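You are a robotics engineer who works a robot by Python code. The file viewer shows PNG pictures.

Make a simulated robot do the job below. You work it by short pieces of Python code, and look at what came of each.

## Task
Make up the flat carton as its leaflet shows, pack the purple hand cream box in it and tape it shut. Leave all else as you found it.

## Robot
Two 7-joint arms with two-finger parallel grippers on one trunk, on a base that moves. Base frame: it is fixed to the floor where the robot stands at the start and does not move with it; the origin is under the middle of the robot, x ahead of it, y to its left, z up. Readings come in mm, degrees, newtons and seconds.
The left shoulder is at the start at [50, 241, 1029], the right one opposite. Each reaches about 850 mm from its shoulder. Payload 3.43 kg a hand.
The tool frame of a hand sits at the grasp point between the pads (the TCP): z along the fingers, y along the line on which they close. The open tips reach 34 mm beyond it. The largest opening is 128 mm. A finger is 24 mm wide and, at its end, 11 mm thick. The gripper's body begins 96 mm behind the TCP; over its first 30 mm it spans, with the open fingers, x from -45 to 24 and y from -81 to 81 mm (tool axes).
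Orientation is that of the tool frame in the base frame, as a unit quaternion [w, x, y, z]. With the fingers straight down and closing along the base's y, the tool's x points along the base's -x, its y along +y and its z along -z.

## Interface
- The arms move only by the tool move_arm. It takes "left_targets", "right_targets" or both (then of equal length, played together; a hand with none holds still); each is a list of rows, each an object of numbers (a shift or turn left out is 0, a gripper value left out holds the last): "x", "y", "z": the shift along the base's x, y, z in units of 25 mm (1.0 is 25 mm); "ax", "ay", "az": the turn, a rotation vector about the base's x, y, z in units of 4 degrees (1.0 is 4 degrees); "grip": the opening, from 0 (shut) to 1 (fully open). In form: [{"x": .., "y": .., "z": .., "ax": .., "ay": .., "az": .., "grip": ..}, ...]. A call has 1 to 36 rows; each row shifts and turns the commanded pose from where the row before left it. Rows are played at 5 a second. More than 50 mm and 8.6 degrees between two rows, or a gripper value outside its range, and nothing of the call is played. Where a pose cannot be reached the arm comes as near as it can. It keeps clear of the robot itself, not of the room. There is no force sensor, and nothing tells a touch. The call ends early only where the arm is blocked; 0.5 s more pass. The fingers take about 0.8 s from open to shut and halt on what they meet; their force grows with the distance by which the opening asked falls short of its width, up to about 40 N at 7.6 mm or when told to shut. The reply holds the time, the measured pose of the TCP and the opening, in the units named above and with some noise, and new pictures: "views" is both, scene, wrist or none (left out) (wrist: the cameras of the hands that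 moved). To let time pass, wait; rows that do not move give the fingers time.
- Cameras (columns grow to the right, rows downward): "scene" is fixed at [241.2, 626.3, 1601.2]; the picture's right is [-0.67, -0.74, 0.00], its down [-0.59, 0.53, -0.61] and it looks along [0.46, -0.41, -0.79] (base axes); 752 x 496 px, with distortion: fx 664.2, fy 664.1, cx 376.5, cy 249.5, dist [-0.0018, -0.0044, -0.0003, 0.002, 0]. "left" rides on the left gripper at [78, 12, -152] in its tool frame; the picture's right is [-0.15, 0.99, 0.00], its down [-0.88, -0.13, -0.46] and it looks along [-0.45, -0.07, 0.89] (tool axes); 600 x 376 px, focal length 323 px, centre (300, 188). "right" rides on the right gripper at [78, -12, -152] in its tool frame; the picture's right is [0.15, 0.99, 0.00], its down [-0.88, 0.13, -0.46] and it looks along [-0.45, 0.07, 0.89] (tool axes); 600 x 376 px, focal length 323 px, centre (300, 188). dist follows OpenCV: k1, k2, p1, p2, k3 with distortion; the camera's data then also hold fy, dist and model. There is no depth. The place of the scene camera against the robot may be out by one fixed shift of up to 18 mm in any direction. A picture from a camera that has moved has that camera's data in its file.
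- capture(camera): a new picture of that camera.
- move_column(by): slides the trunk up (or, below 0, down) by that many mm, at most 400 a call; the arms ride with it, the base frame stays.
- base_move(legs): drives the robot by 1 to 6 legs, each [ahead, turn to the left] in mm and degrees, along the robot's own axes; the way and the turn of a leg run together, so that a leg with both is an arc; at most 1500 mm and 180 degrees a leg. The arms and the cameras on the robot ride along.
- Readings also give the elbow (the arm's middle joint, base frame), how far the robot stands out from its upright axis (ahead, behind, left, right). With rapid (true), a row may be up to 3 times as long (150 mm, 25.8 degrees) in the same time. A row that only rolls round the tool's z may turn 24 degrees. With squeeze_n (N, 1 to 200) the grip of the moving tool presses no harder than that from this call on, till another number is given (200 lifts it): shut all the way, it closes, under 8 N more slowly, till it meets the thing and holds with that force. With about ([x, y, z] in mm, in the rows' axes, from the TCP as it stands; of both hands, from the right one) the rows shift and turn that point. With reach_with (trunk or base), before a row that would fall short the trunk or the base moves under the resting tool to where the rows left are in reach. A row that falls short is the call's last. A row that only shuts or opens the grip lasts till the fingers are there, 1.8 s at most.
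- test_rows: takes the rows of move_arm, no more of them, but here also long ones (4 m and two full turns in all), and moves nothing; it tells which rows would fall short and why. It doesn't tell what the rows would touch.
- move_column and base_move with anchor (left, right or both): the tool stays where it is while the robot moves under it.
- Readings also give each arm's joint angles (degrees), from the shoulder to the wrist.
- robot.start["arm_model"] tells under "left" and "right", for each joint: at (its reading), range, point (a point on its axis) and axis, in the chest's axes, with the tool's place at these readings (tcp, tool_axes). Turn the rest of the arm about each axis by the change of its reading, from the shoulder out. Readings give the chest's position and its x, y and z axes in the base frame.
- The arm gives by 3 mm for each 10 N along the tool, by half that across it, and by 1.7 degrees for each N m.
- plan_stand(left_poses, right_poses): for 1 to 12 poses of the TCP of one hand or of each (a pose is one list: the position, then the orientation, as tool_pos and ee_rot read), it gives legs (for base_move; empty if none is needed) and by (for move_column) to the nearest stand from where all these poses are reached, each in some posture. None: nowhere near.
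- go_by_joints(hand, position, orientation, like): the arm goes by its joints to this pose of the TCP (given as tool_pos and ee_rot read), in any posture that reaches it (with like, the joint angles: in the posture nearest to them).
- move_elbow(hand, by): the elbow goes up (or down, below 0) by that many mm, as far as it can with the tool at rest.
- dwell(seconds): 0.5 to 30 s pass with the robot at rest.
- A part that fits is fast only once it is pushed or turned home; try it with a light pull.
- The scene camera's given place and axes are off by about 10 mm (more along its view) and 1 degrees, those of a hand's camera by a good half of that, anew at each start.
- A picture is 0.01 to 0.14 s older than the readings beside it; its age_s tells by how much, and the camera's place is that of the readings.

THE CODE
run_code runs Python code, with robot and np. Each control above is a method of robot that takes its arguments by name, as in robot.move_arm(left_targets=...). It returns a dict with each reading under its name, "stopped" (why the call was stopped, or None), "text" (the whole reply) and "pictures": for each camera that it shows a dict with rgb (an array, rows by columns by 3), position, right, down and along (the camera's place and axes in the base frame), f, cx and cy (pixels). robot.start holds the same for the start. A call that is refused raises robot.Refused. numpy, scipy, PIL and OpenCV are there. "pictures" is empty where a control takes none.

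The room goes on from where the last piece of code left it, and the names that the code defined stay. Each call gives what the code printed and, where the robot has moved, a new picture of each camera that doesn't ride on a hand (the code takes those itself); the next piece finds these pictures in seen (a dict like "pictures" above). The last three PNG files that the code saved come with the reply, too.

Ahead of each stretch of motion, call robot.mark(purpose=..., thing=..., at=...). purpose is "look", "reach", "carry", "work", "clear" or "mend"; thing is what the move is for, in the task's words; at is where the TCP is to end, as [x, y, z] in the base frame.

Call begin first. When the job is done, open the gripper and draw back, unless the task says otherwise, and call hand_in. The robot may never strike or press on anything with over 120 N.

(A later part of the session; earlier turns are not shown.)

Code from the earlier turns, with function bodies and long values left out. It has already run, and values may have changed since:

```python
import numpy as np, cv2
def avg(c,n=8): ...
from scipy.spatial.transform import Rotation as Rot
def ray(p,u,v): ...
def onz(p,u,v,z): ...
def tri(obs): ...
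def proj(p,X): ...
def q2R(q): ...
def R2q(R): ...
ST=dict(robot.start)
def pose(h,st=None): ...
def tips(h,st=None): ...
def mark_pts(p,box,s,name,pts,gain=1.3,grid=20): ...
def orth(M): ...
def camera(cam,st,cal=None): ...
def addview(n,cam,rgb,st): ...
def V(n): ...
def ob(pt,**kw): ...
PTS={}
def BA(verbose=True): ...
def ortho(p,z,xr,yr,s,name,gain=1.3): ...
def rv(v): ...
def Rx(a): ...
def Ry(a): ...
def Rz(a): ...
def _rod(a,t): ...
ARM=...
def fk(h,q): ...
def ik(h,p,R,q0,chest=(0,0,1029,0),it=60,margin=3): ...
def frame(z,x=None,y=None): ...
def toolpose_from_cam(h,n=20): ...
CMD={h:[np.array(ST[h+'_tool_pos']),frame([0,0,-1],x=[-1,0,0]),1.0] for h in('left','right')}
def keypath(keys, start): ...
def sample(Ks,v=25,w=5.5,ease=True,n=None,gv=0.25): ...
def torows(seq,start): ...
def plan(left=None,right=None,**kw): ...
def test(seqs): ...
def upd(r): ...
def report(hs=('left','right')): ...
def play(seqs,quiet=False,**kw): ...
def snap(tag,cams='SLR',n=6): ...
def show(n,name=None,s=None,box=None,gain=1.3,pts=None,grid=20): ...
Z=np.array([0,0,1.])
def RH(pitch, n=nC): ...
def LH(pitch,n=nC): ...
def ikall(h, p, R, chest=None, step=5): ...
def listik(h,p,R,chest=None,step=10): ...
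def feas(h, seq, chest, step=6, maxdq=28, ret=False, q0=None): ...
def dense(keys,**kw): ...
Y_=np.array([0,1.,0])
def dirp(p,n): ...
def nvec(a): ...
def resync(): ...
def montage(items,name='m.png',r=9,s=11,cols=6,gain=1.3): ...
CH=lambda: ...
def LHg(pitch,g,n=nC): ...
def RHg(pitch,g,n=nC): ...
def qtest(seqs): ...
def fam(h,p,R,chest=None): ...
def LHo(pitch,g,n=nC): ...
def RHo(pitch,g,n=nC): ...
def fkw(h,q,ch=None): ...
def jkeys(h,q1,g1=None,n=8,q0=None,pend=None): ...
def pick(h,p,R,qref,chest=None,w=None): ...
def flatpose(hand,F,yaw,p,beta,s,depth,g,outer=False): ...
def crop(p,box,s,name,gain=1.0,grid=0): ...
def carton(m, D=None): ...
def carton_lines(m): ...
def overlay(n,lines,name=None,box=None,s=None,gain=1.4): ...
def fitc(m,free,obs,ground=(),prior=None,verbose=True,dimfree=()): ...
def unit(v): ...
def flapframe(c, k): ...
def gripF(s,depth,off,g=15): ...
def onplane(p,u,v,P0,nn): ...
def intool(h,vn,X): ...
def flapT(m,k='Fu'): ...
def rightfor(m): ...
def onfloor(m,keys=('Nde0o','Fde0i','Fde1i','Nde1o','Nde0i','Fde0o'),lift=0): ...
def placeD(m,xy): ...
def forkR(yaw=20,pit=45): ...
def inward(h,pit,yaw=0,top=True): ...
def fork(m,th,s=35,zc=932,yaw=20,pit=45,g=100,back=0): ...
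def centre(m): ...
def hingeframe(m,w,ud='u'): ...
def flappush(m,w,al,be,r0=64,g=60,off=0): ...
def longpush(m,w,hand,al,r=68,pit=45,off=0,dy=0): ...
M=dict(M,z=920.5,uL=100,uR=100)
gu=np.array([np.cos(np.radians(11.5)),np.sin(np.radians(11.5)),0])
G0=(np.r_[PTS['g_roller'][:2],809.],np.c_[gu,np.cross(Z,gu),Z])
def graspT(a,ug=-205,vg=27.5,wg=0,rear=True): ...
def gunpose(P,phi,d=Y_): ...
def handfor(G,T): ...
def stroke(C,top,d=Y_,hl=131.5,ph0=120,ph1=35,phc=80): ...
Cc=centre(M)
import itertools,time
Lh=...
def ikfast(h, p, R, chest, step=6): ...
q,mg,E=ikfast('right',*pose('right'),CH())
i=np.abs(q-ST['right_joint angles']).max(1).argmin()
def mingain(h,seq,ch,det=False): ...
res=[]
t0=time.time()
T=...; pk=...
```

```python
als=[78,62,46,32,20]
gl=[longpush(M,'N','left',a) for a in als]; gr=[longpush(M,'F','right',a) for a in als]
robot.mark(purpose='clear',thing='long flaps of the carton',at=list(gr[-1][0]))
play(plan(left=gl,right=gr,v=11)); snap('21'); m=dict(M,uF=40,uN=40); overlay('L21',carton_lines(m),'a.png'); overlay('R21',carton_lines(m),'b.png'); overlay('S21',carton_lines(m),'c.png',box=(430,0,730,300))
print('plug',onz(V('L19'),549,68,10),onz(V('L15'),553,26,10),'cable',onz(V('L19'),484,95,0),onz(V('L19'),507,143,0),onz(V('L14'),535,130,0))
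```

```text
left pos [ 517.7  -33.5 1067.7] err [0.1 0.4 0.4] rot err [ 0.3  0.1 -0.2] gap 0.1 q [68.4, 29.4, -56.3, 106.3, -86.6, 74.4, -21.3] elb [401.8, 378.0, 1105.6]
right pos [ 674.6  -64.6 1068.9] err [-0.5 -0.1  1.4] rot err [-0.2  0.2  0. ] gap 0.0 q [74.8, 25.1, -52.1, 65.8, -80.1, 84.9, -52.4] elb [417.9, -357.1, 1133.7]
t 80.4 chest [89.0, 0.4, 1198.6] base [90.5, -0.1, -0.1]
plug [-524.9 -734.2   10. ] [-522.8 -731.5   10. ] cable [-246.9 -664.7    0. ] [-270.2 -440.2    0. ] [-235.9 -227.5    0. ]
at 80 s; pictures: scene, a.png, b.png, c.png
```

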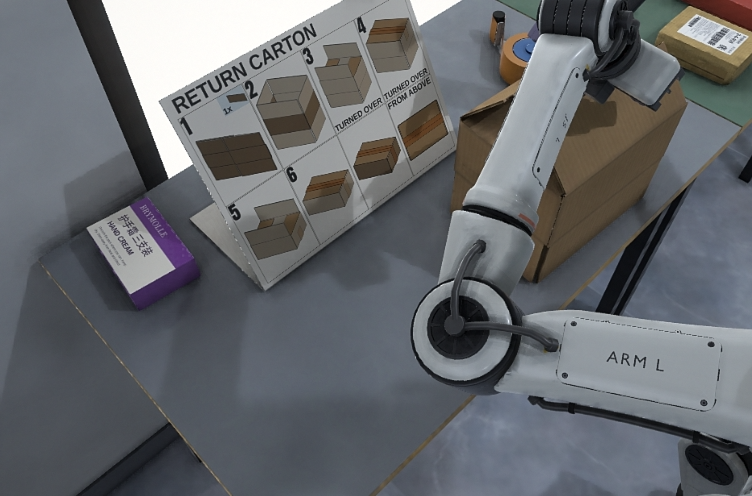

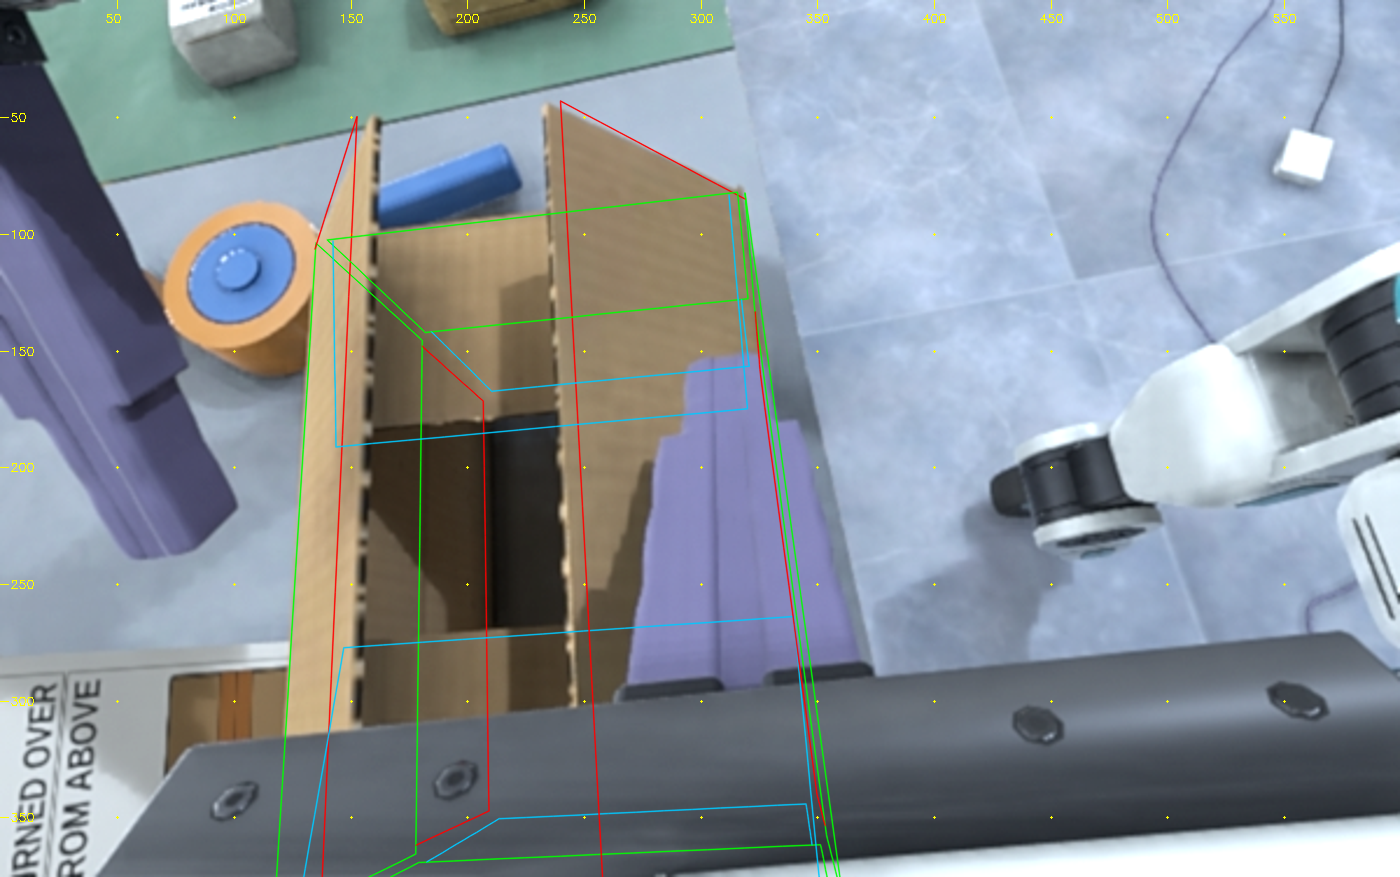

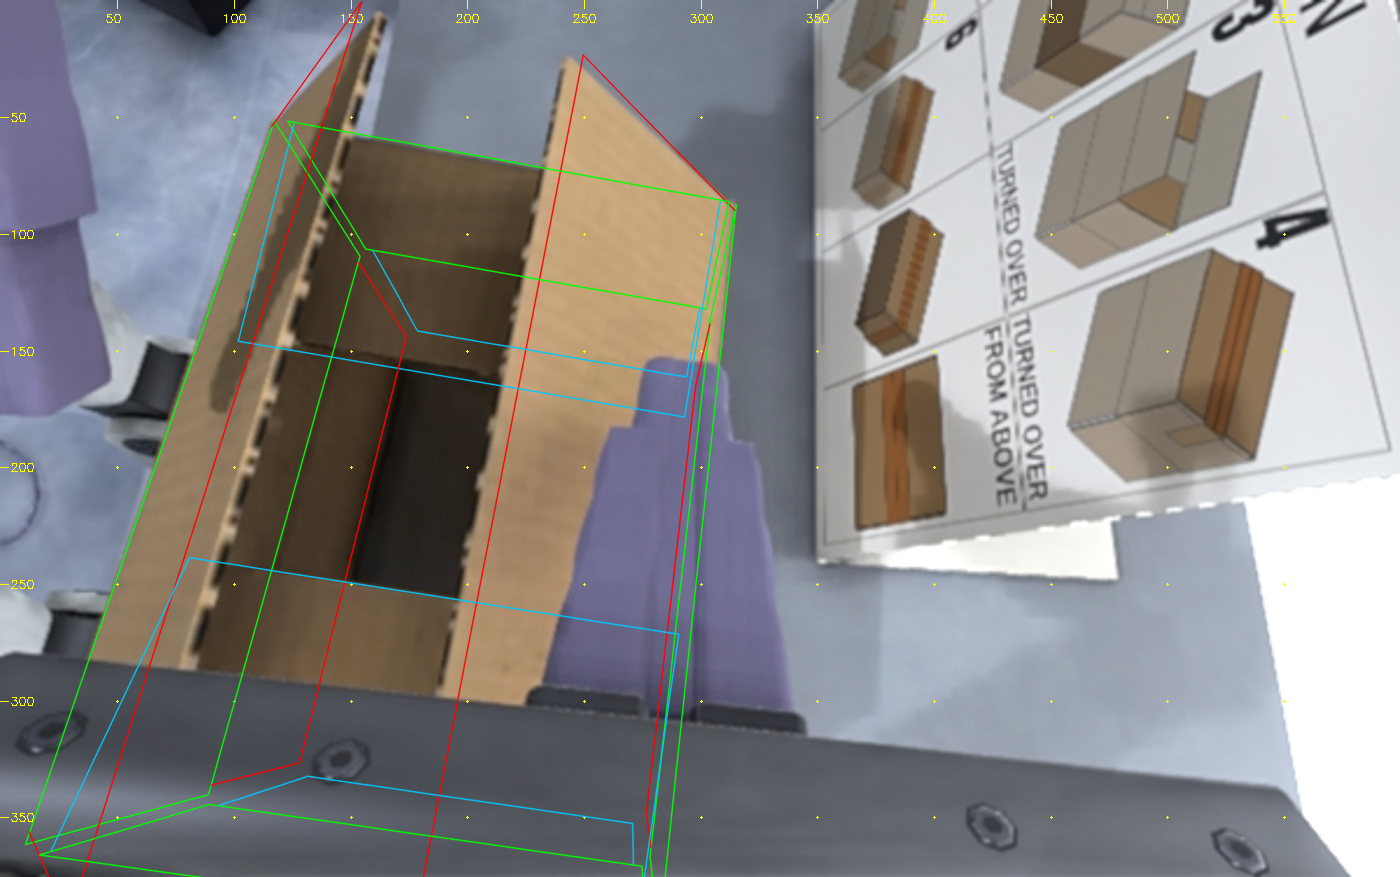

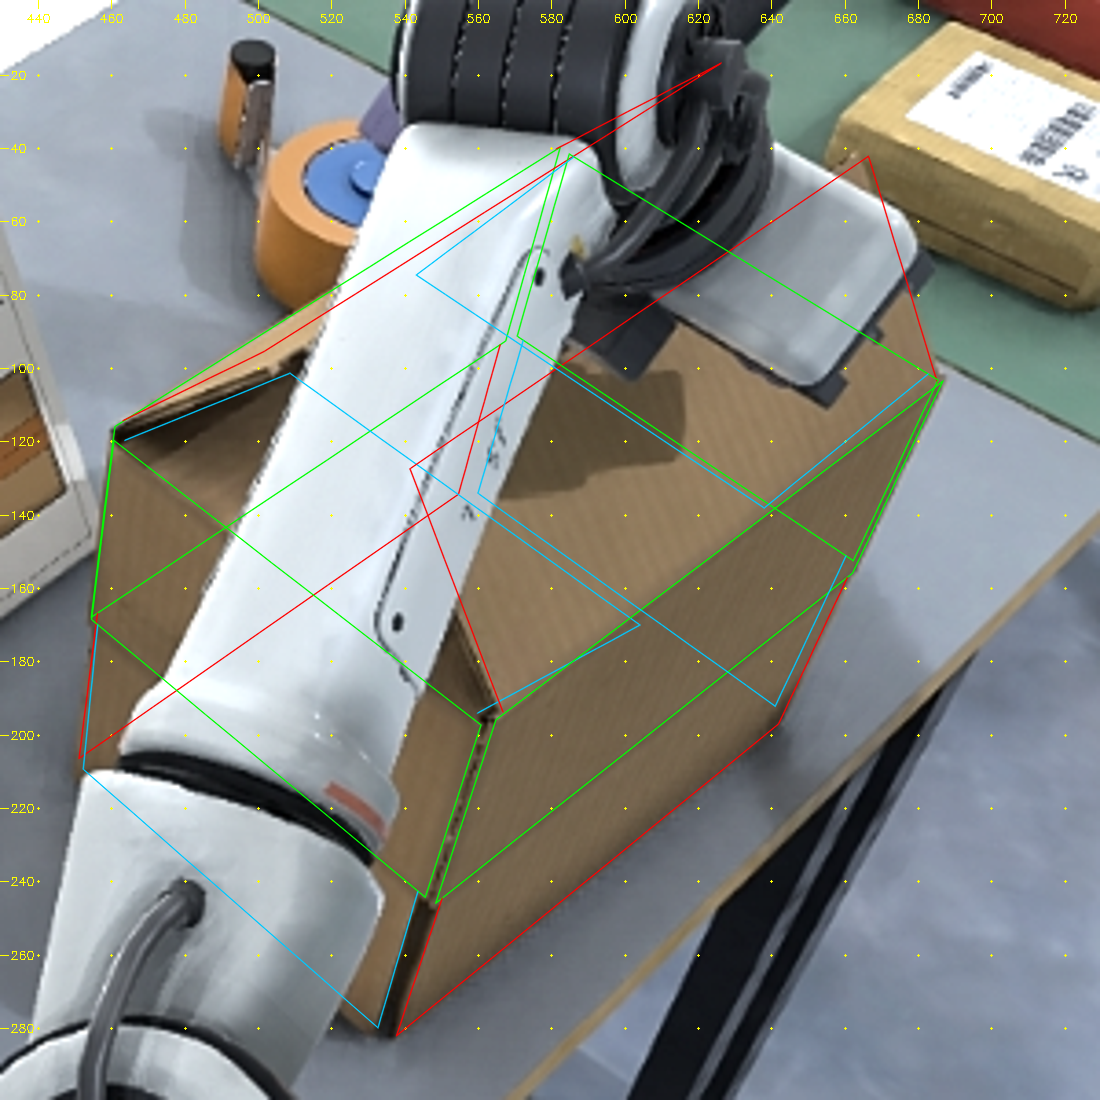

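```python
print('black cart',tri([(V('L0'),546,138),(V('L1'),552.5,111)]),tri([(V('L0'),541,135),(V('L1'),547,109)]))
M=dict(M,uF=45,uN=45,uL=90,uR=90)
for a in (10,20):
  T=graspT(a); pk=[handfor(G0,T)]
  SK=[handfor(G,T) for top in (973,884) for i,G in enumerate(stroke(Cc,top,ph0=115,ph1=40))]
  for bx,by in ((100,200),(140,200),(140,240),(110,170)):
    print(a,bx,by,[(col,mingain('right',SK[:10],np.array([bx,by,1029+col,0.])),mingain('right',SK[10:],np.array([bx,by,1029+col,0.])),mingain('right',pk,np.array([bx,by,1029+col,0.]))) for col in (-150,-80,0,80)])
T=graspT(20); SK=[handfor(G,T) for top in (973,884) for i,G in enumerate(stroke(Cc,top,ph0=115,ph1=40))]
mingain('right',[handfor(G0,T)]+SK,np.array([120,210,1029-80,0.]),True)
print(); mingain('left',Lh,np.array([120,210,1029-80,0.]),True)
```

```text
black cart (array([ 663.2, 1089.9,  108.8]), [0.1, 0.1]) (array([ 670.9, 1105.5,   60.9]), [0.0, 0.0])
10 100 200 [(-150, 21, 20, -99), (-80, 21, 11, -99), (0, 13, 1, -99), (80, 2, -5, -99)]
10 140 200 [(-150, 17, 15, 20), (-80, 17, 6, 15), (0, 7, -6, 16), (80, -5, -12, 24)]
10 140 240 [(-150, 17, 11, -99), (-80, 14, 2, 18), (0, 3, -4, 24), (80, -3, -11, 27)]
10 110 170 [(-150, 19, 16, -99), (-80, 17, 10, 16), (0, 11, -1, 19), (80, 0, -6, 27)]
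20 100 200 [(-150, 18, 17, 21), (-80, 17, 13, 18), (0, 14, 8, 23), (80, 9, 0, 26)]
20 140 200 [(-150, 14, 16, 13), (-80, 15, 12, 12), (0, 13, 1, 16), (80, 3, -8, 24)]
20 140 240 [(-150, 14, 15, 21), (-80, 15, 9, 19), (0, 10, 1, 20), (80, 2, -6, 26)]
20 110 170 [(-150, 13, 12, 12), (-80, 12, 9, 13), (0, 10, 6, 19), (80, 6, -2, 26)]
[ 727. -323.  822.] [  79.   47.  -33.   46. -124.   98.  156.] 16 j 7 [ 387. -252.  923.]
[ 583. -329. 1102.] [  8.  84.  46.  94. -86.  73.  21.] 42 j 6 [ 187. -341.  931.]
[ 583. -306. 1102.] [ 12.  83.  43.  99. -88.  73.  25.] 42 j 6 [ 190. -340.  928.]
[ 583. -306. 1152.] [103.  86. -45.  91. -85.  76.  25.] 39 j 6 [ 201. -339.  970.]
[ 583. -244. 1187.] [124.  78. -61.  97. -95.  84.  27.] 31 j 6 [ 234. -330. 1004.]
[ 583.  -58. 1196.] [ 140.   57.  -78.  111. -103.   91.   48.] 24 j 6 [ 288. -279. 1095.]
[ 583.   68. 1192.] [ 151.   34.  -92.  108. -102.   92.   56.] 19 j 1 [ 302. -187. 1183.]
[ 583.  180. 1173.] [ 151.   11.  -95.   98. -103.   96.   54.] 19 j 1 [ 321.  -71. 1218.]
[ 583.  237. 1129.] [ 153.   -3. -102.   94. -102.   95.   51.] 17 j 1 [ 312.    6. 1223.]
[ 583.  237. 1074.] [ 151.   -5. -105.  101. -103.   95.   61.] 18 j 2 [ 324.   14. 1215.]
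[ 583.  120. 1119.] [ 147.   29.  -95.  116. -105.   89.   79.] 23 j 1 [ 324. -164. 1184.]
[ 583. -329. 1013.] [  1.  68.  52. 104. -94.  73.  17.] 40 j 4 [ 184. -324.  846.]
[ 583. -306. 1013.] [ 11.  64.  47. 109. -99.  79.  21.] 35 j 4 [ 207. -315.  829.]
[ 583. -306. 1063.] [ -1.  77.  54. 104. -90.  72.  24.] 40 j 4 [ 181. -337.  896.]
[ 583. -244. 1098.] [  42.   80.   15.  112. -100.   80.   28.] 32 j 4 [ 217. -337.  926.]
[ 583.  -58. 1107.] [ 115.   63.  -60.  127. -113.   94.   54.] 17 j 4 [ 309. -298. 1025.]
[ 583.   68. 1103.] [ 145.   37.  -96.  123. -109.   91.   69.] 21 j 4 [ 319. -201. 1162.]
[ 583.  180. 1084.] [ 147.   11.  -99.  111. -107.   96.   69.] 19 j 6 [ 342.  -69. 1205.]
[ 583.  237. 1040.] [ 149.   -7. -107.  104. -105.   95.   66.] 16 j 2 [ 333.   23. 1208.]
[583. 237. 985.] [ 141.   -9. -107.  108. -111.  100.   74.] 14 j 2 [ 367.   35. 1180.]
[ 583.  120. 1030.] [ 129.   29.  -89.  129. -120.   99.   89.] 15 j 4 [ 387. -165. 1126.]

[ 596.   70. 1000.] [115.  16. -93.  77. -38.  51. -35.] 39 j 2 [ 445.  517. 1078.]
[596. 200. 960.] [ 89.  37. -65.  93. -57.  63. -34.] 51 j 4 [429. 622. 954.]
[596.  70. 910.] [103.  19. -91.  85. -51.  45. -33.] 42 j 2 [ 462.  531. 1018.]
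at 80 s; pictures: none, as the robot has not moved
```

```python
T=graspT(20); listik('right',*handfor(G0,T)); print(ST['right_joint angles'])
def lowgain(h,seq,ch,det=False):
    m=99
    for s in seq:
        o=ikfast(h,s[0],s[1],ch)
        if o is None: return -99
        g=np.where(o[2][:,2]<ch[2]+40,o[1].min(1),-50); i=g.argmax(); m=min(m,g[i])
        if det: print(np.round(s[0]),np.round(o[0][i]),round(g[i]),'j',o[1][i].argmin()+1,np.round(o[2][i]))
    return round(m)
for a in (10,20):
  T=graspT(a); SK=[handfor(G,T) for top in (973,884) for i,G in enumerate(stroke(Cc,top,ph0=115,ph1=40))]
  for bx,by,hd in ((-30,220,0),(20,220,0),(60,220,0),(20,280,0),(20,220,8),(60,260,0)):
    print(a,bx,by,hd,[(col,lowgain('right',SK[:10],np.array([bx,by,1029+col,hd])),lowgain('right',SK[10:],np.array([bx,by,1029+col,hd])),mingain('right',SK,np.array([bx,by,1029+col,hd])),mingain('left',Lh,np.array([bx,by,1029+col,hd]))) for col in (0,100,195)])
```

```text
-140 [  98.   -8.  143.   63. -104.  -40.  -65.] [ 446. -208. 1224.] 4
-140 [ 98.  -8. 143.  63.  76.  40. 115.] [ 446. -208. 1224.] 4
-130 [ 94. -12. 133.  63. -94. -45. -66.] [ 445. -189. 1207.] 11
-130 [ 94. -12. 133.  63.  86.  45. 114.] [ 445. -189. 1207.] 11
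-120 [ 90. -16. 124.  63. -86. -50. -66.] [ 442. -174. 1188.] 7
-120 [ 90. -16. 124.  63.  94.  50. 114.] [ 442. -174. 1188.] 7
-110 [ 85. -18. 114.  63. -78. -55. -66.] [ 438. -163. 1166.] 5
-110 [ 85. -18. 114.  63. 102.  55. 114.] [ 438. -163. 1166.] 5
-100 [ 80. -20. 104.  63. -70. -61. -64.] [ 432. -155. 1143.] 3
-100 [ 80. -20. 104.  63. 110.  61. 116.] [ 432. -155. 1143.] 3
-90 [ 75. -20.  93.  63. -63. -65. -61.] [ 426. -152. 1120.] 3
-90 [ 75. -20.  93.  63. 117.  65. 119.] [ 426. -152. 1120.] 3
-80 [ 69. -20.  83.  63. -56. -70. -59.] [ 418. -153. 1096.] 3
-80 [ 69. -20.  83.  63. 124.  70. 121.] [ 418. -153. 1096.] 3
-70 [ 64. -19.  72.  63. -48. -74. -55.] [ 410. -158. 1073.] 4
-70 [ 64. -19.  72.  63. 132.  74. 125.] [ 410. -158. 1073.] 4
-60 [ 59. -17.  62.  63. -41. -78. -51.] [ 402. -167. 1052.] 6
-60 [ 59. -17.  62.  63. 139.  78. 129.] [ 402. -167. 1052.] 6
-50 [ 55. -14.  52.  63. -33. -81. -47.] [ 394. -180. 1032.] 9
-50 [ 55. -14.  52.  63. 147.  81. 133.] [ 394. -180. 1032.] 9
-40 [ 51. -11.  43.  63. -25. -84. -42.] [ 386. -196. 1016.] 12
-40 [ 51. -11.  43.  63. 155.  84. 138.] [ 386. -196. 1016.] 9
-30 [ 48.  -7.  34.  63. -17. -85. -37.] [ 378. -215. 1002.] 16
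-30 [ 48.  -7.  34.  63. 163.  85. 143.] [ 378. -215. 1002.] 1
-20 [ 45.  -2.  25.  63.  -9. -87. -32.] [ 371. -236.  992.] 21
-10 [ 43.   2.  17.  63.  -1. -87. -27.] [ 364. -259.  986.] 25
0 [ 42.   7.   8.  63.   8. -87. -22.] [ 359. -283.  984.] 28
10 [ 42.  12.  -1.  63.  16. -86. -16.] [ 355. -308.  986.] 29
20 [ 42.  18.  -9.  63.  24. -84. -11.] [ 352. -331.  992.] 31
20 [  42.   18.   -9.   63. -156.   84.  169.] [ 352. -331.  992.] 3
30 [ 43.  22. -18.  63.  32. -81.  -7.] [ 351. -354. 1002.] 34
40 [ 46.  27. -28.  63.  39. -78.  -2.] [ 351. -375. 1016.] 37
50 [ 49.  31. -38.  63.  47. -75.   2.] [ 353. -393. 1032.] 40
60 [ 53.  35. -49.  63.  54. -71.   5.] [ 356. -408. 1052.] 44
70 [ 58.  38. -61.  63.  62. -66.   8.] [ 360. -419. 1073.] 49
70 [  58.   38.  -61.   63. -118.   66. -172.] [ 360. -419. 1073.] 0
80 [ 64.  40. -73.  63.  69. -61.  11.] [ 365. -427. 1096.] 54
80 [  64.   40.  -73.   63. -111.   61. -169.] [ 365. -427. 1096.] 3
90 [ 71.  41. -86.  63.  77. -56.  12.] [ 372. -430. 1120.] 59
90 [  71.   41.  -86.   63. -103.   56. -168.] [ 372. -430. 1120.] 4
100 [ 78.  41. -99.  63.  85. -51.  13.] [ 379. -429. 1143.] 48
100 [  78.   41.  -99.   63.  -95.   51. -167.] [ 379. -429. 1143.] 5
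110 [  84.   40. -112.   63.   93.  -46.   14.] [ 387. -424. 1166.] 35
110 [  84.   40. -112.   63.  -87.   46. -166.] [ 387. -424. 1166.] 6
120 [  90.   37. -124.   63.  102.  -41.   13.] [ 395. -415. 1188.] 23
120 [  90.   37. -124.   63.  -78.   41. -167.] [ 395. -415. 1188.] 5
130 [  95.   34. -135.   63.  113.  -36.   10.] [ 404. -402. 1207.] 12
130 [  95.   34. -135.   63.  -67.   36. -170.] [ 404. -402. 1207.] 2
140 [  99.   30. -146.   63.  125.  -31.    5.] [ 412. -386. 1224.] 1
[74.8, 25.1, -52.1, 65.8, -80.1, 84.9, -52.4]
10 -30 220 0 [(0, 6, 7, 15, -99), (100, 6, 0, 0, -99), (195, -1, -9, -9, -99)]
10 20 220 0 [(0, 6, 9, 16, 27), (100, 7, 0, 0, 28), (195, -1, -7, -7, 22)]
10 60 220 0 [(0, 4, 9, 9, 33), (100, 8, 0, 0, 34), (195, -1, -5, -5, 30)]
10 20 280 0 [(0, 8, 5, 11, 14), (100, 5, -1, 2, 15), (195, -1, -1, -1, -99)]
10 20 220 8 [(0, 8, 10, 10, 7), (100, 9, 1, 1, 9), (195, 0, -4, -4, -99)]
10 60 260 0 [(0, 4, 8, 8, 26), (100, 8, 4, 4, 27), (195, 4, 2, 2, 23)]
20 -30 220 0 [(0, 5, 8, 19, -99), (100, 9, 10, 16, -99), (195, 9, 0, 0, -99)]
20 20 220 0 [(0, 2, 7, 16, 27), (100, 8, 11, 15, 28), (195, 10, -1, -1, 22)]
20 60 220 0 [(0, -1, 2, 14, 33), (100, 3, 7, 7, 34), (195, 7, -3, -3, 30)]
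20 20 280 0 [(0, 4, 9, 19, 14), (100, 10, 6, 11, 15), (195, 6, 4, 4, -99)]
20 20 220 8 [(0, 2, 6, 17, 7), (100, 7, 8, 8, 9), (195, 8, -1, -1, -99)]
20 60 260 0 [(0, -1, 4, 13, 26), (100, 5, 8, 8, 27), (195, 8, 3, 3, 23)]
at 80 s; pictures: none, as the robot has not moved
```

```python
for a in (-15,-25,-35,-45):
  T=graspT(a); SK=[handfor(G,T) for top in (973,884) for i,G in enumerate(stroke(Cc,top,ph0=120,ph1=40))]; pk=[handfor(G0,T),handfor((G0[0]+[0,0,80],G0[1]),T)]
  print('a',a,'pickup',[(bx,col,mingain('right',pk,np.array([bx,0,1029+col,0.]))) for bx in (200,240,280) for col in (0,100)])
  for bx,by,hd in ((10,0,0),(50,0,0),(90,0,0),(50,0,8),(90,0,10)):
    print('  ',bx,by,hd,[(col,lowgain('right',SK[:10],np.array([bx,by,1029+col,hd])),lowgain('right',SK[10:],np.array([bx,by,1029+col,hd])),mingain('left',Lh,np.array([bx,by,1029+col,hd]))) for col in (0,70,140,195)])
```

```text
a -15 pickup [(200, 0, 2), (200, 100, 4), (240, 0, 8), (240, 100, 10), (280, 0, 13), (280, 100, 16)]
   10 0 0 [(0, -13, 1, 34), (70, -3, 2, 38), (140, 2, 0, 40), (195, 1, -5, 40)]
   50 0 0 [(0, -13, 1, 39), (70, -4, 3, 43), (140, 3, 2, 45), (195, 3, -1, 47)]
   90 0 0 [(0, -12, -2, 42), (70, -5, 0, 47), (140, -1, 3, 50), (195, 3, 1, 51)]
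   50 0 8 [(0, -10, -1, 36), (70, -5, 2, 39), (140, 0, 8, 41), (195, 4, 8, 42)]
   90 0 10 [(0, -9, -10, 40), (70, -10, -7, 43), (140, -9, 0, 45), (195, -4, 8, 46)]
a -25 pickup [(200, 0, -3), (200, 100, -3), (240, 0, 1), (240, 100, 4), (280, 0, 7), (280, 100, 10)]
   10 0 0 [(0, 4, 9, 34), (70, 9, 8, 38), (140, 8, 5, 40), (195, 7, 0, 40)]
   50 0 0 [(0, 2, 9, 39), (70, 9, 9, 43), (140, 9, 7, 45), (195, 8, 4, 47)]
   90 0 0 [(0, 0, 1, 42), (70, 1, 6, 47), (140, 4, 8, 50), (195, 9, 6, 51)]
   50 0 8 [(0, -1, 3, 36), (70, 2, 7, 39), (140, 6, 15, 41), (195, 11, 13, 42)]
   90 0 10 [(0, -7, -7, 40), (70, -7, -1, 43), (140, -3, 8, 45), (195, 3, 16, 46)]
a -35 pickup [(200, 0, -99), (200, 100, -99), (240, 0, -4), (240, 100, -4), (280, 0, 0), (280, 100, 4)]
   10 0 0 [(0, 13, 14, 34), (70, 14, 12, 38), (140, 13, 8, 40), (195, 10, 2, 40)]
   50 0 0 [(0, 13, 15, 39), (70, 15, 14, 43), (140, 14, 11, 45), (195, 13, 7, 47)]
   90 0 0 [(0, 5, 8, 42), (70, 7, 14, 47), (140, 12, 13, 50), (195, 14, 10, 51)]
   50 0 8 [(0, 7, 9, 36), (70, 8, 15, 39), (140, 13, 20, 41), (195, 19, 16, 42)]
   90 0 10 [(0, -3, 0, 40), (70, -1, 7, 43), (140, 4, 16, 45), (195, 11, 14, 46)]
a -45 pickup [(200, 0, -99), (200, 100, -99), (240, 0, -99), (240, 100, -99), (280, 0, -5), (280, 100, -4)]
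   10 0 0 [(0, 18, 17, 34), (70, 18, 15, 38), (140, 15, 9, 40), (195, 12, -99, 40)]
   50 0 0 [(0, 19, 19, 39), (70, 19, 17, 43), (140, 18, 13, 45), (195, 16, 7, 47)]
   90 0 0 [(0, 11, 16, 42), (70, 14, 19, 47), (140, 19, 16, 50), (195, 18, 11, 51)]
   50 0 8 [(0, 13, 17, 36), (70, 16, 24, 39), (140, 22, 17, 41), (195, 21, 12, 42)]
   90 0 10 [(0, 3, 8, 40), (70, 6, 15, 43), (140, 13, 19, 45), (195, 20, 12, 46)]
at 80 s; pictures: none, as the robot has not moved
```

```python
T=graspT(-28); pk=[handfor(G0,T),handfor((G0[0]+[-30,0,90],G0[1]),T)]
for s,th in ((160,0),(200,0),(100,20),(140,15),(140,25),(100,35),(170,20),(60,45)):
    t=np.radians(th+1e-6); bx=90+s*np.sin(t)/t; by=s*(1-np.cos(t))/t
    print(s,th,round(bx),round(by),[(col,mingain('right',pk,np.array([bx,by,1029+col,th])),mingain('right',[handfor(G0,graspT(-28,rear=False))],np.array([bx,by,1029+col,th]))) for col in (70,140,170,195)])
mingain('right',pk,np.array([235,25,1199,20.]),True)
show('L4','a.png',box=(0,0,200,376)); show('L20','b.png',box=(400,50,600,300))
print(tri([(V('L19'),447,220),(V('L20'),477,209),(V('L21'),456,207)]))
```

```text
160 0 250 0 [(70, 4, 18), (140, 4, 23), (170, 7, 25), (195, 9, 26)]
200 0 290 0 [(70, 11, 20), (140, 10, 24), (170, 8, 26), (195, 6, 28)]
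100 20 188 17 [(70, 1, 16), (140, 6, 24), (170, 6, 26), (195, 5, 27)]
140 15 228 18 [(70, 6, 18), (140, 5, 23), (170, 8, 25), (195, 10, 27)]
140 25 226 30 [(70, 1, 15), (140, 7, 25), (170, 9, 27), (195, 9, 28)]
100 35 184 30 [(70, 2, 11), (140, 3, 23), (170, 4, 29), (195, 6, 30)]
170 20 257 29 [(70, 2, 16), (140, 8, 24), (170, 9, 28), (195, 12, 30)]
60 45 144 22 [(70, 8, 8), (140, 9, 19), (170, 12, 29), (195, 10, 32)]
[ 739. -321.  821.] [ 58.  -1.  75.  69. 101. 106. 122.] 9 j 6 [ 618. -104. 1038.]
[ 709. -321.  911.] [  93.   75. -108.   86.  -79.  101. -161.] 11 j 7 [ 557. -428. 1198.]
(array([ 112.9, -157. ,  215.1]), [16.9, 7.1, 17.4])
at 80 s; pictures: a.png, b.png
```

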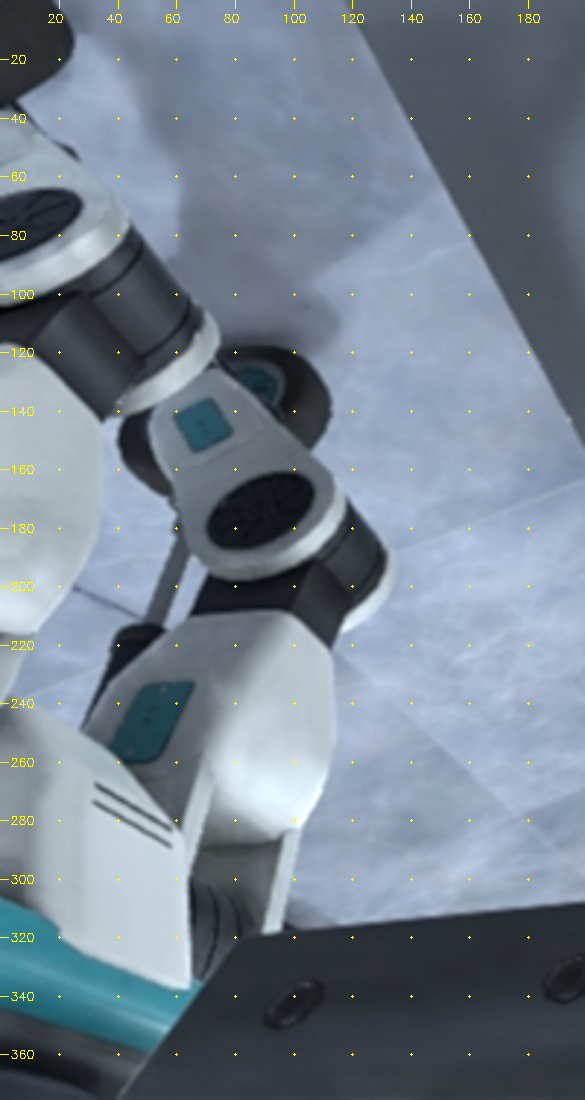

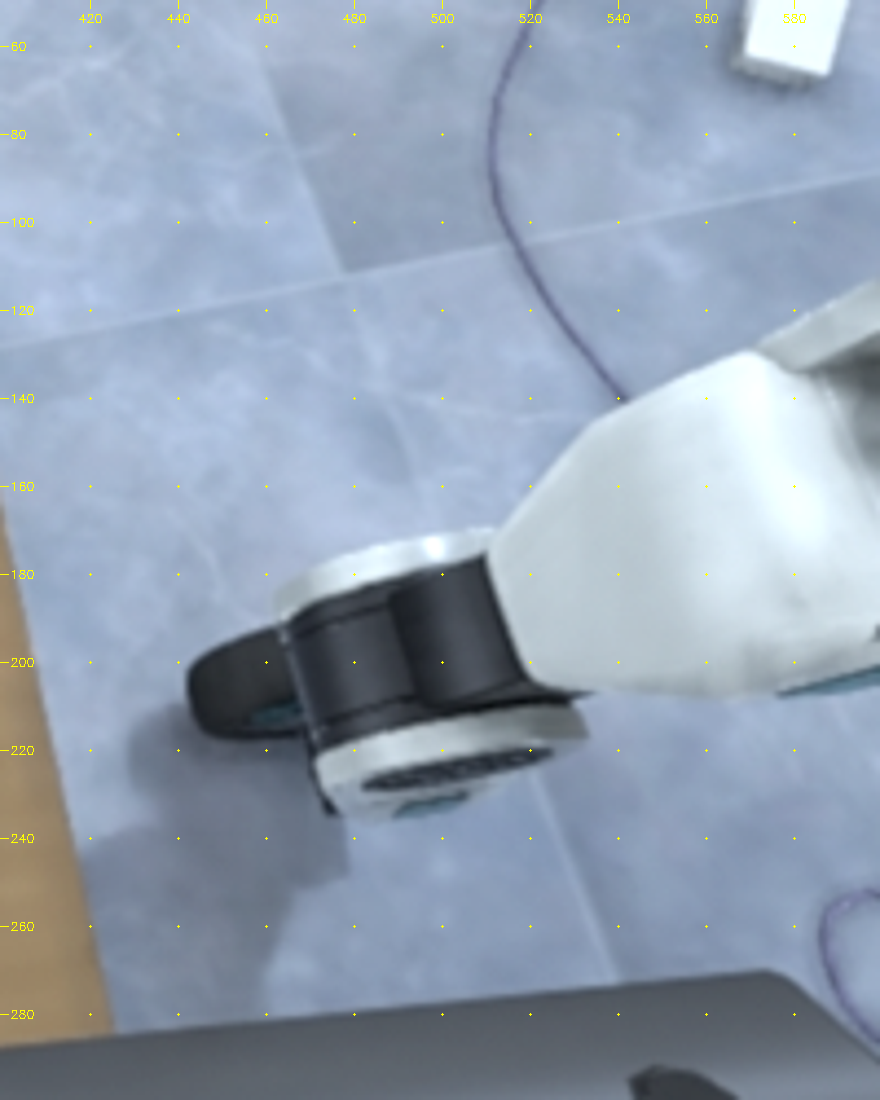

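```python
DRV=np.array([170.,0,0])
def slerp(Ra,Rb,s): return (Rot.from_matrix(Rb@Ra.T)**s).as_matrix()@Ra
def upright(T,p0,p1,ph=120,n=6,bulge=np.array([0,-30,60.])):
    K=[]
    for i in range(1,n+1):
        s=i/n; R=Ry(-90*s)@Rz(-(191.5+ph-90)*s)@G0[1]@T[1]; K.append((p0+(p1-p0)*s+bulge*np.sin(np.pi*s),R,None))
    return K
for a in (-22,-28):
    T=graspT(a); pg,Rg=handfor(G0,T); pre=pg-Rg[:,2]*110
    SKb=[(*handfor(G,T),None) for G in stroke(Cc,973,ph0=120,ph1=40)]
    k1=[(np.array([650,-130,1110.]),slerp(CMD['right'][1],Rg,0.25),0.2),(np.array([600,-270,1040.]),slerp(CMD['right'][1],Rg,0.75),0.5),(pre-DRV,Rg,0.5)]
    k2=[(pg-DRV,Rg,0.5),(pg-DRV+[0,0,110],Rg,0)]
    k3=upright(T,pg-DRV+[0,0,110],SKb[0][0])
    print(a,pg,np.degrees(Rot.from_matrix(k3[-1][1]@SKb[0][1].T).magnitude()))
    test(plan(right=k1+k2)); test(plan(right=k1+k2+k3)); test(plan(right=k1+k2+k3+SKb))
```

```text
-22 [ 737.3 -321.1  822. ] 1.9947897914836564e-14
TEST 31 rows: every row is in reach
TEST 74 rows: right hand would fall short: row 31, 32, 33, 34, 35, 36 (row 31: joint 3, 5 at its end (1 is at the shoulder); short by 6.0 mm and 17.0 degrees; another posture of the arm reaches the last pose; with reach_with the robot looks for a place from which the rows are in reach)
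TEST 109 rows: right hand would fall short: row 21, 22, 23, 24, 25, 26, 27, 28, 29, 30, 31, 32, 33, 34, 35, 36 (row 21: joint 3, 5 at its end (1 is at the shoulder); short by 4.0 mm and 15.0 degrees; another posture of the arm reaches the last pose; with reach_with the robot looks for a place from which the rows are in reach)
-28 [ 738.6 -320.9  821.4] 2.2309058261775285e-14
TEST 31 rows: right hand would fall short: row 21 (row 21: joint 6, 7 at its end (1 is at the shoulder); short by 25.0 mm and 5.0 degrees; another posture of the arm reaches the last pose; with reach_with the robot looks for a place from which the rows are in reach)
TEST 74 rows: right hand would fall short: row 10, 11, 12 (row 10: joint 6, 7 at its end (1 is at the shoulder); short by 10.0 mm and 2.0 degrees; another posture of the arm reaches the last pose; with reach_with the robot looks for a place from which the rows are in reach)
TEST 109 rows: right hand would fall short: row 7, 8, 34 (row 7: joint 6, 7 at its end (1 is at the shoulder); short by 13.0 mm and 2.0 degrees; another posture of the arm reaches the last pose; with reach_with the robot looks for a place from which the rows are in reach)
at 80 s; pictures: scene
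```

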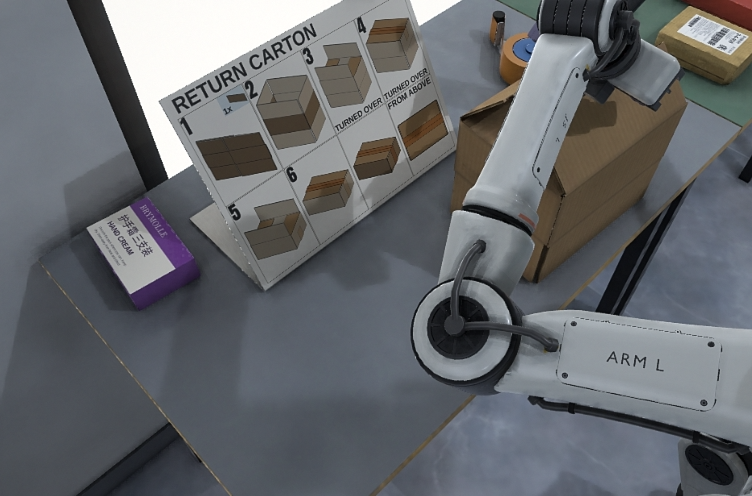

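```python
DRV=np.array([180.,0,0]); AG=-26
T=graspT(AG); pg,Rg=handfor(G0,T); pre=pg+[0,0,75]
k1=[(np.array([655,-125,1112.]),slerp(CMD['right'][1],Rg,0.2),0.15),(np.array([590,-280,1030.]),slerp(CMD['right'][1],Rg,0.7),0.45),(pre-DRV,Rg,0.5)]
kL=[(np.array([490,20,1105.]),inward('left',42),0.2),(np.array([440,150,1100.]),inward('left',38),0.7),(np.array([425,200,1085.]),inward('left',35),0.9)]
seqs=plan(left=kL,right=k1,v=28,w=6); r=test(seqs); test(plan(right=k1+[(pg-DRV,Rg,0.5)]))
if 'short' not in r['text']:
    robot.mark(purpose='reach',thing='tape gun',at=list(pg))
    play(seqs); print(ST['stands out']); snap('22'); show('R22'); show('S22')
```

```text
TEST 20 rows: every row is in reach
TEST 24 rows: every row is in reach
left pos [ 425.1  199.  1084.8] err [ 0.1 -1.  -0.2] rot err [-0.   0.2 -0.1] gap 115.1 q [33.2, 86.4, -27.4, 123.5, -42.5, 66.2, -62.1] elb [170.6, 550.8, 1187.7]
right pos [ 558.4 -319.1  898.4] err [0.3 1.9 1.8] rot err [ 0.1 -0.1 -0.2] gap 62.9 q [85.9, 38.7, -100.3, 67.3, -80.4, 101.6, -163.0] elb [391.4, -423.5, 1178.8]
t 85.4 chest [89.0, -0.9, 1199.9] base [90.5, -0.1, -0.1]
[626.0, 280.0, 614.0, 485.0]
at 85 s; pictures: scene, R22.png, S22.png
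```

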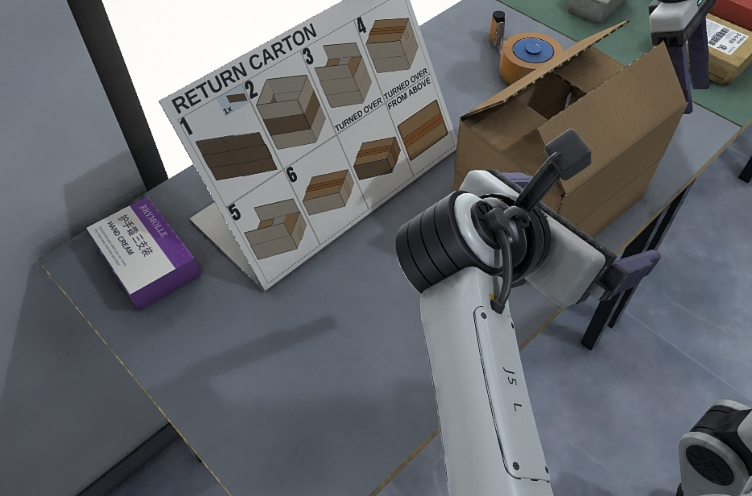

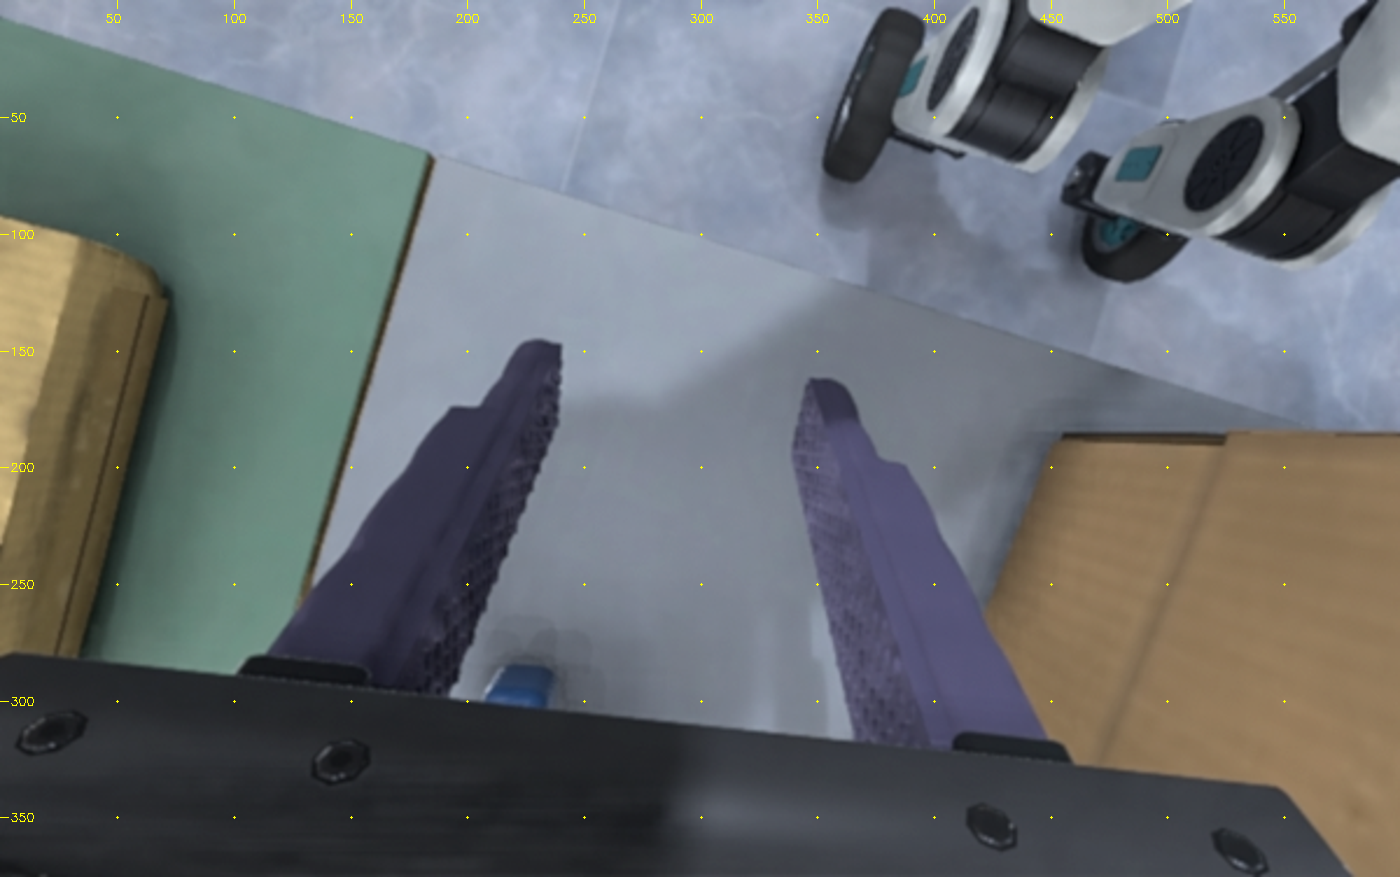

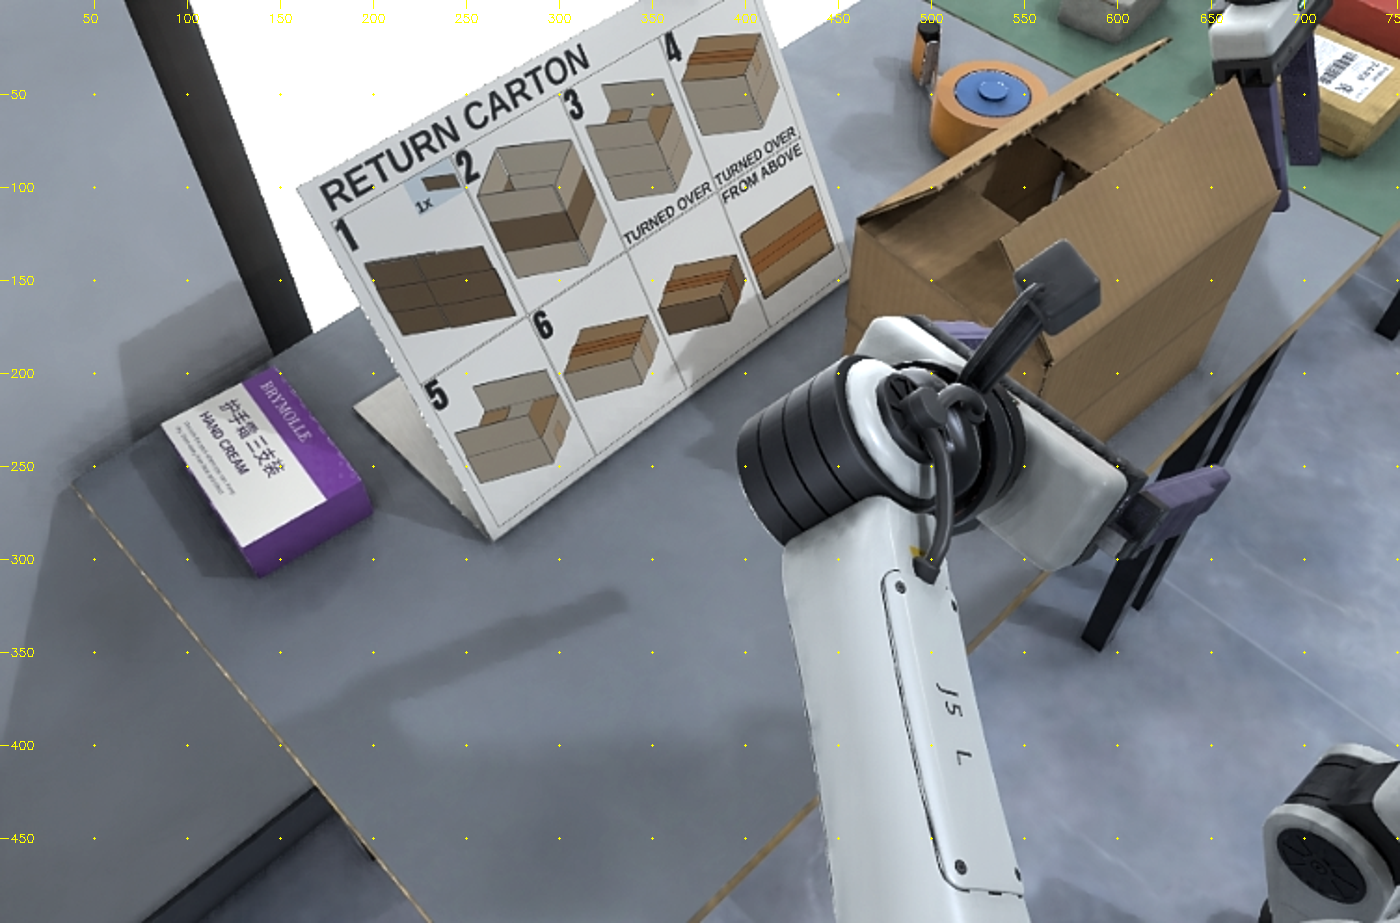

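```python
def drive(legs,**kw):
    b0=np.array(ST['robot x, y, heading']); P0={h:pose(h) for h in CMD}
    r=robot.base_move(legs=legs,**kw); upd(r); print('stopped:',r['stopped'],'base',ST['robot x, y, heading'])
    for h in CMD:
        if kw.get('anchor') in (h,'both'): continue
        b1=np.array(ST['robot x, y, heading']); Rr=Rz(b1[2]-b0[2])
        CMD[h][0]=Rr@(CMD[h][0]-np.r_[b0[:2],0])+np.r_[b1[:2],0]; CMD[h][1]=Rr@CMD[h][1]
    report(); return r
drive([[180,0]]); snap('23'); 
def gunlines(G):
    o,R=G; f=lambda L:[o+R@np.array(p,float) for p in L]; t=np.linspace(0,2*np.pi,25); Ls=[]
    for w in (26,-26):
        Ls.append((f([(12*np.cos(a),12*np.sin(a),w) for a in t]),(0,255,0))); Ls.append((f([(-105.2+54.5*np.cos(a),58+54.5*np.sin(a),w) for a in t]),(255,0,0)))
    Ls.append((f([(-12.7,24.9,26),(-12.7,24.9,-26),(-19.2,15.6,-26),(-19.2,15.6,26),(-12.7,24.9,26)]),(255,255,0)))
    for w in (HW,-HW): Ls.append((f([(HU[0],HV[0],w),(HU[1],HV[0],w),(HU[1],HV[1],w),(HU[0],HV[1],w),(HU[0],HV[0],w)]),(0,255,255)))
    return Ls
HU=(-290,-160); HV=(15,40); HW=15
overlay('R23',gunlines(G0),'a.png'); overlay('R22',gunlines(G0),'b.png',box=(150,230,300,330)); overlay('L19',gunlines(G0),'c.png',box=(70,50,220,125))
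```

```text
stopped: None base [265.0, 2.2, -0.6]
left pos [ 604.4  197.1 1083.4] err [ 3.2 -2.3 -1.6] rot err [-0.   0.3  0.2] gap 115.1 q [33.2, 86.4, -27.4, 123.5, -42.5, 66.2, -62.1] elb [353.5, 549.1, 1185.0]
right pos [ 734.4 -321.2  899.1] err [4.6 1.5 2.5] rot err [0.1 0.  0.2] gap 62.9 q [85.8, 38.7, -100.3, 67.3, -80.4, 101.6, -163.0] elb [569.7, -421.8, 1179.3]
t 87.2 chest [269.7, 0.7, 1199.4] base [265.0, 2.2, -0.6]
at 87 s; pictures: scene, a.png, b.png, c.png
```

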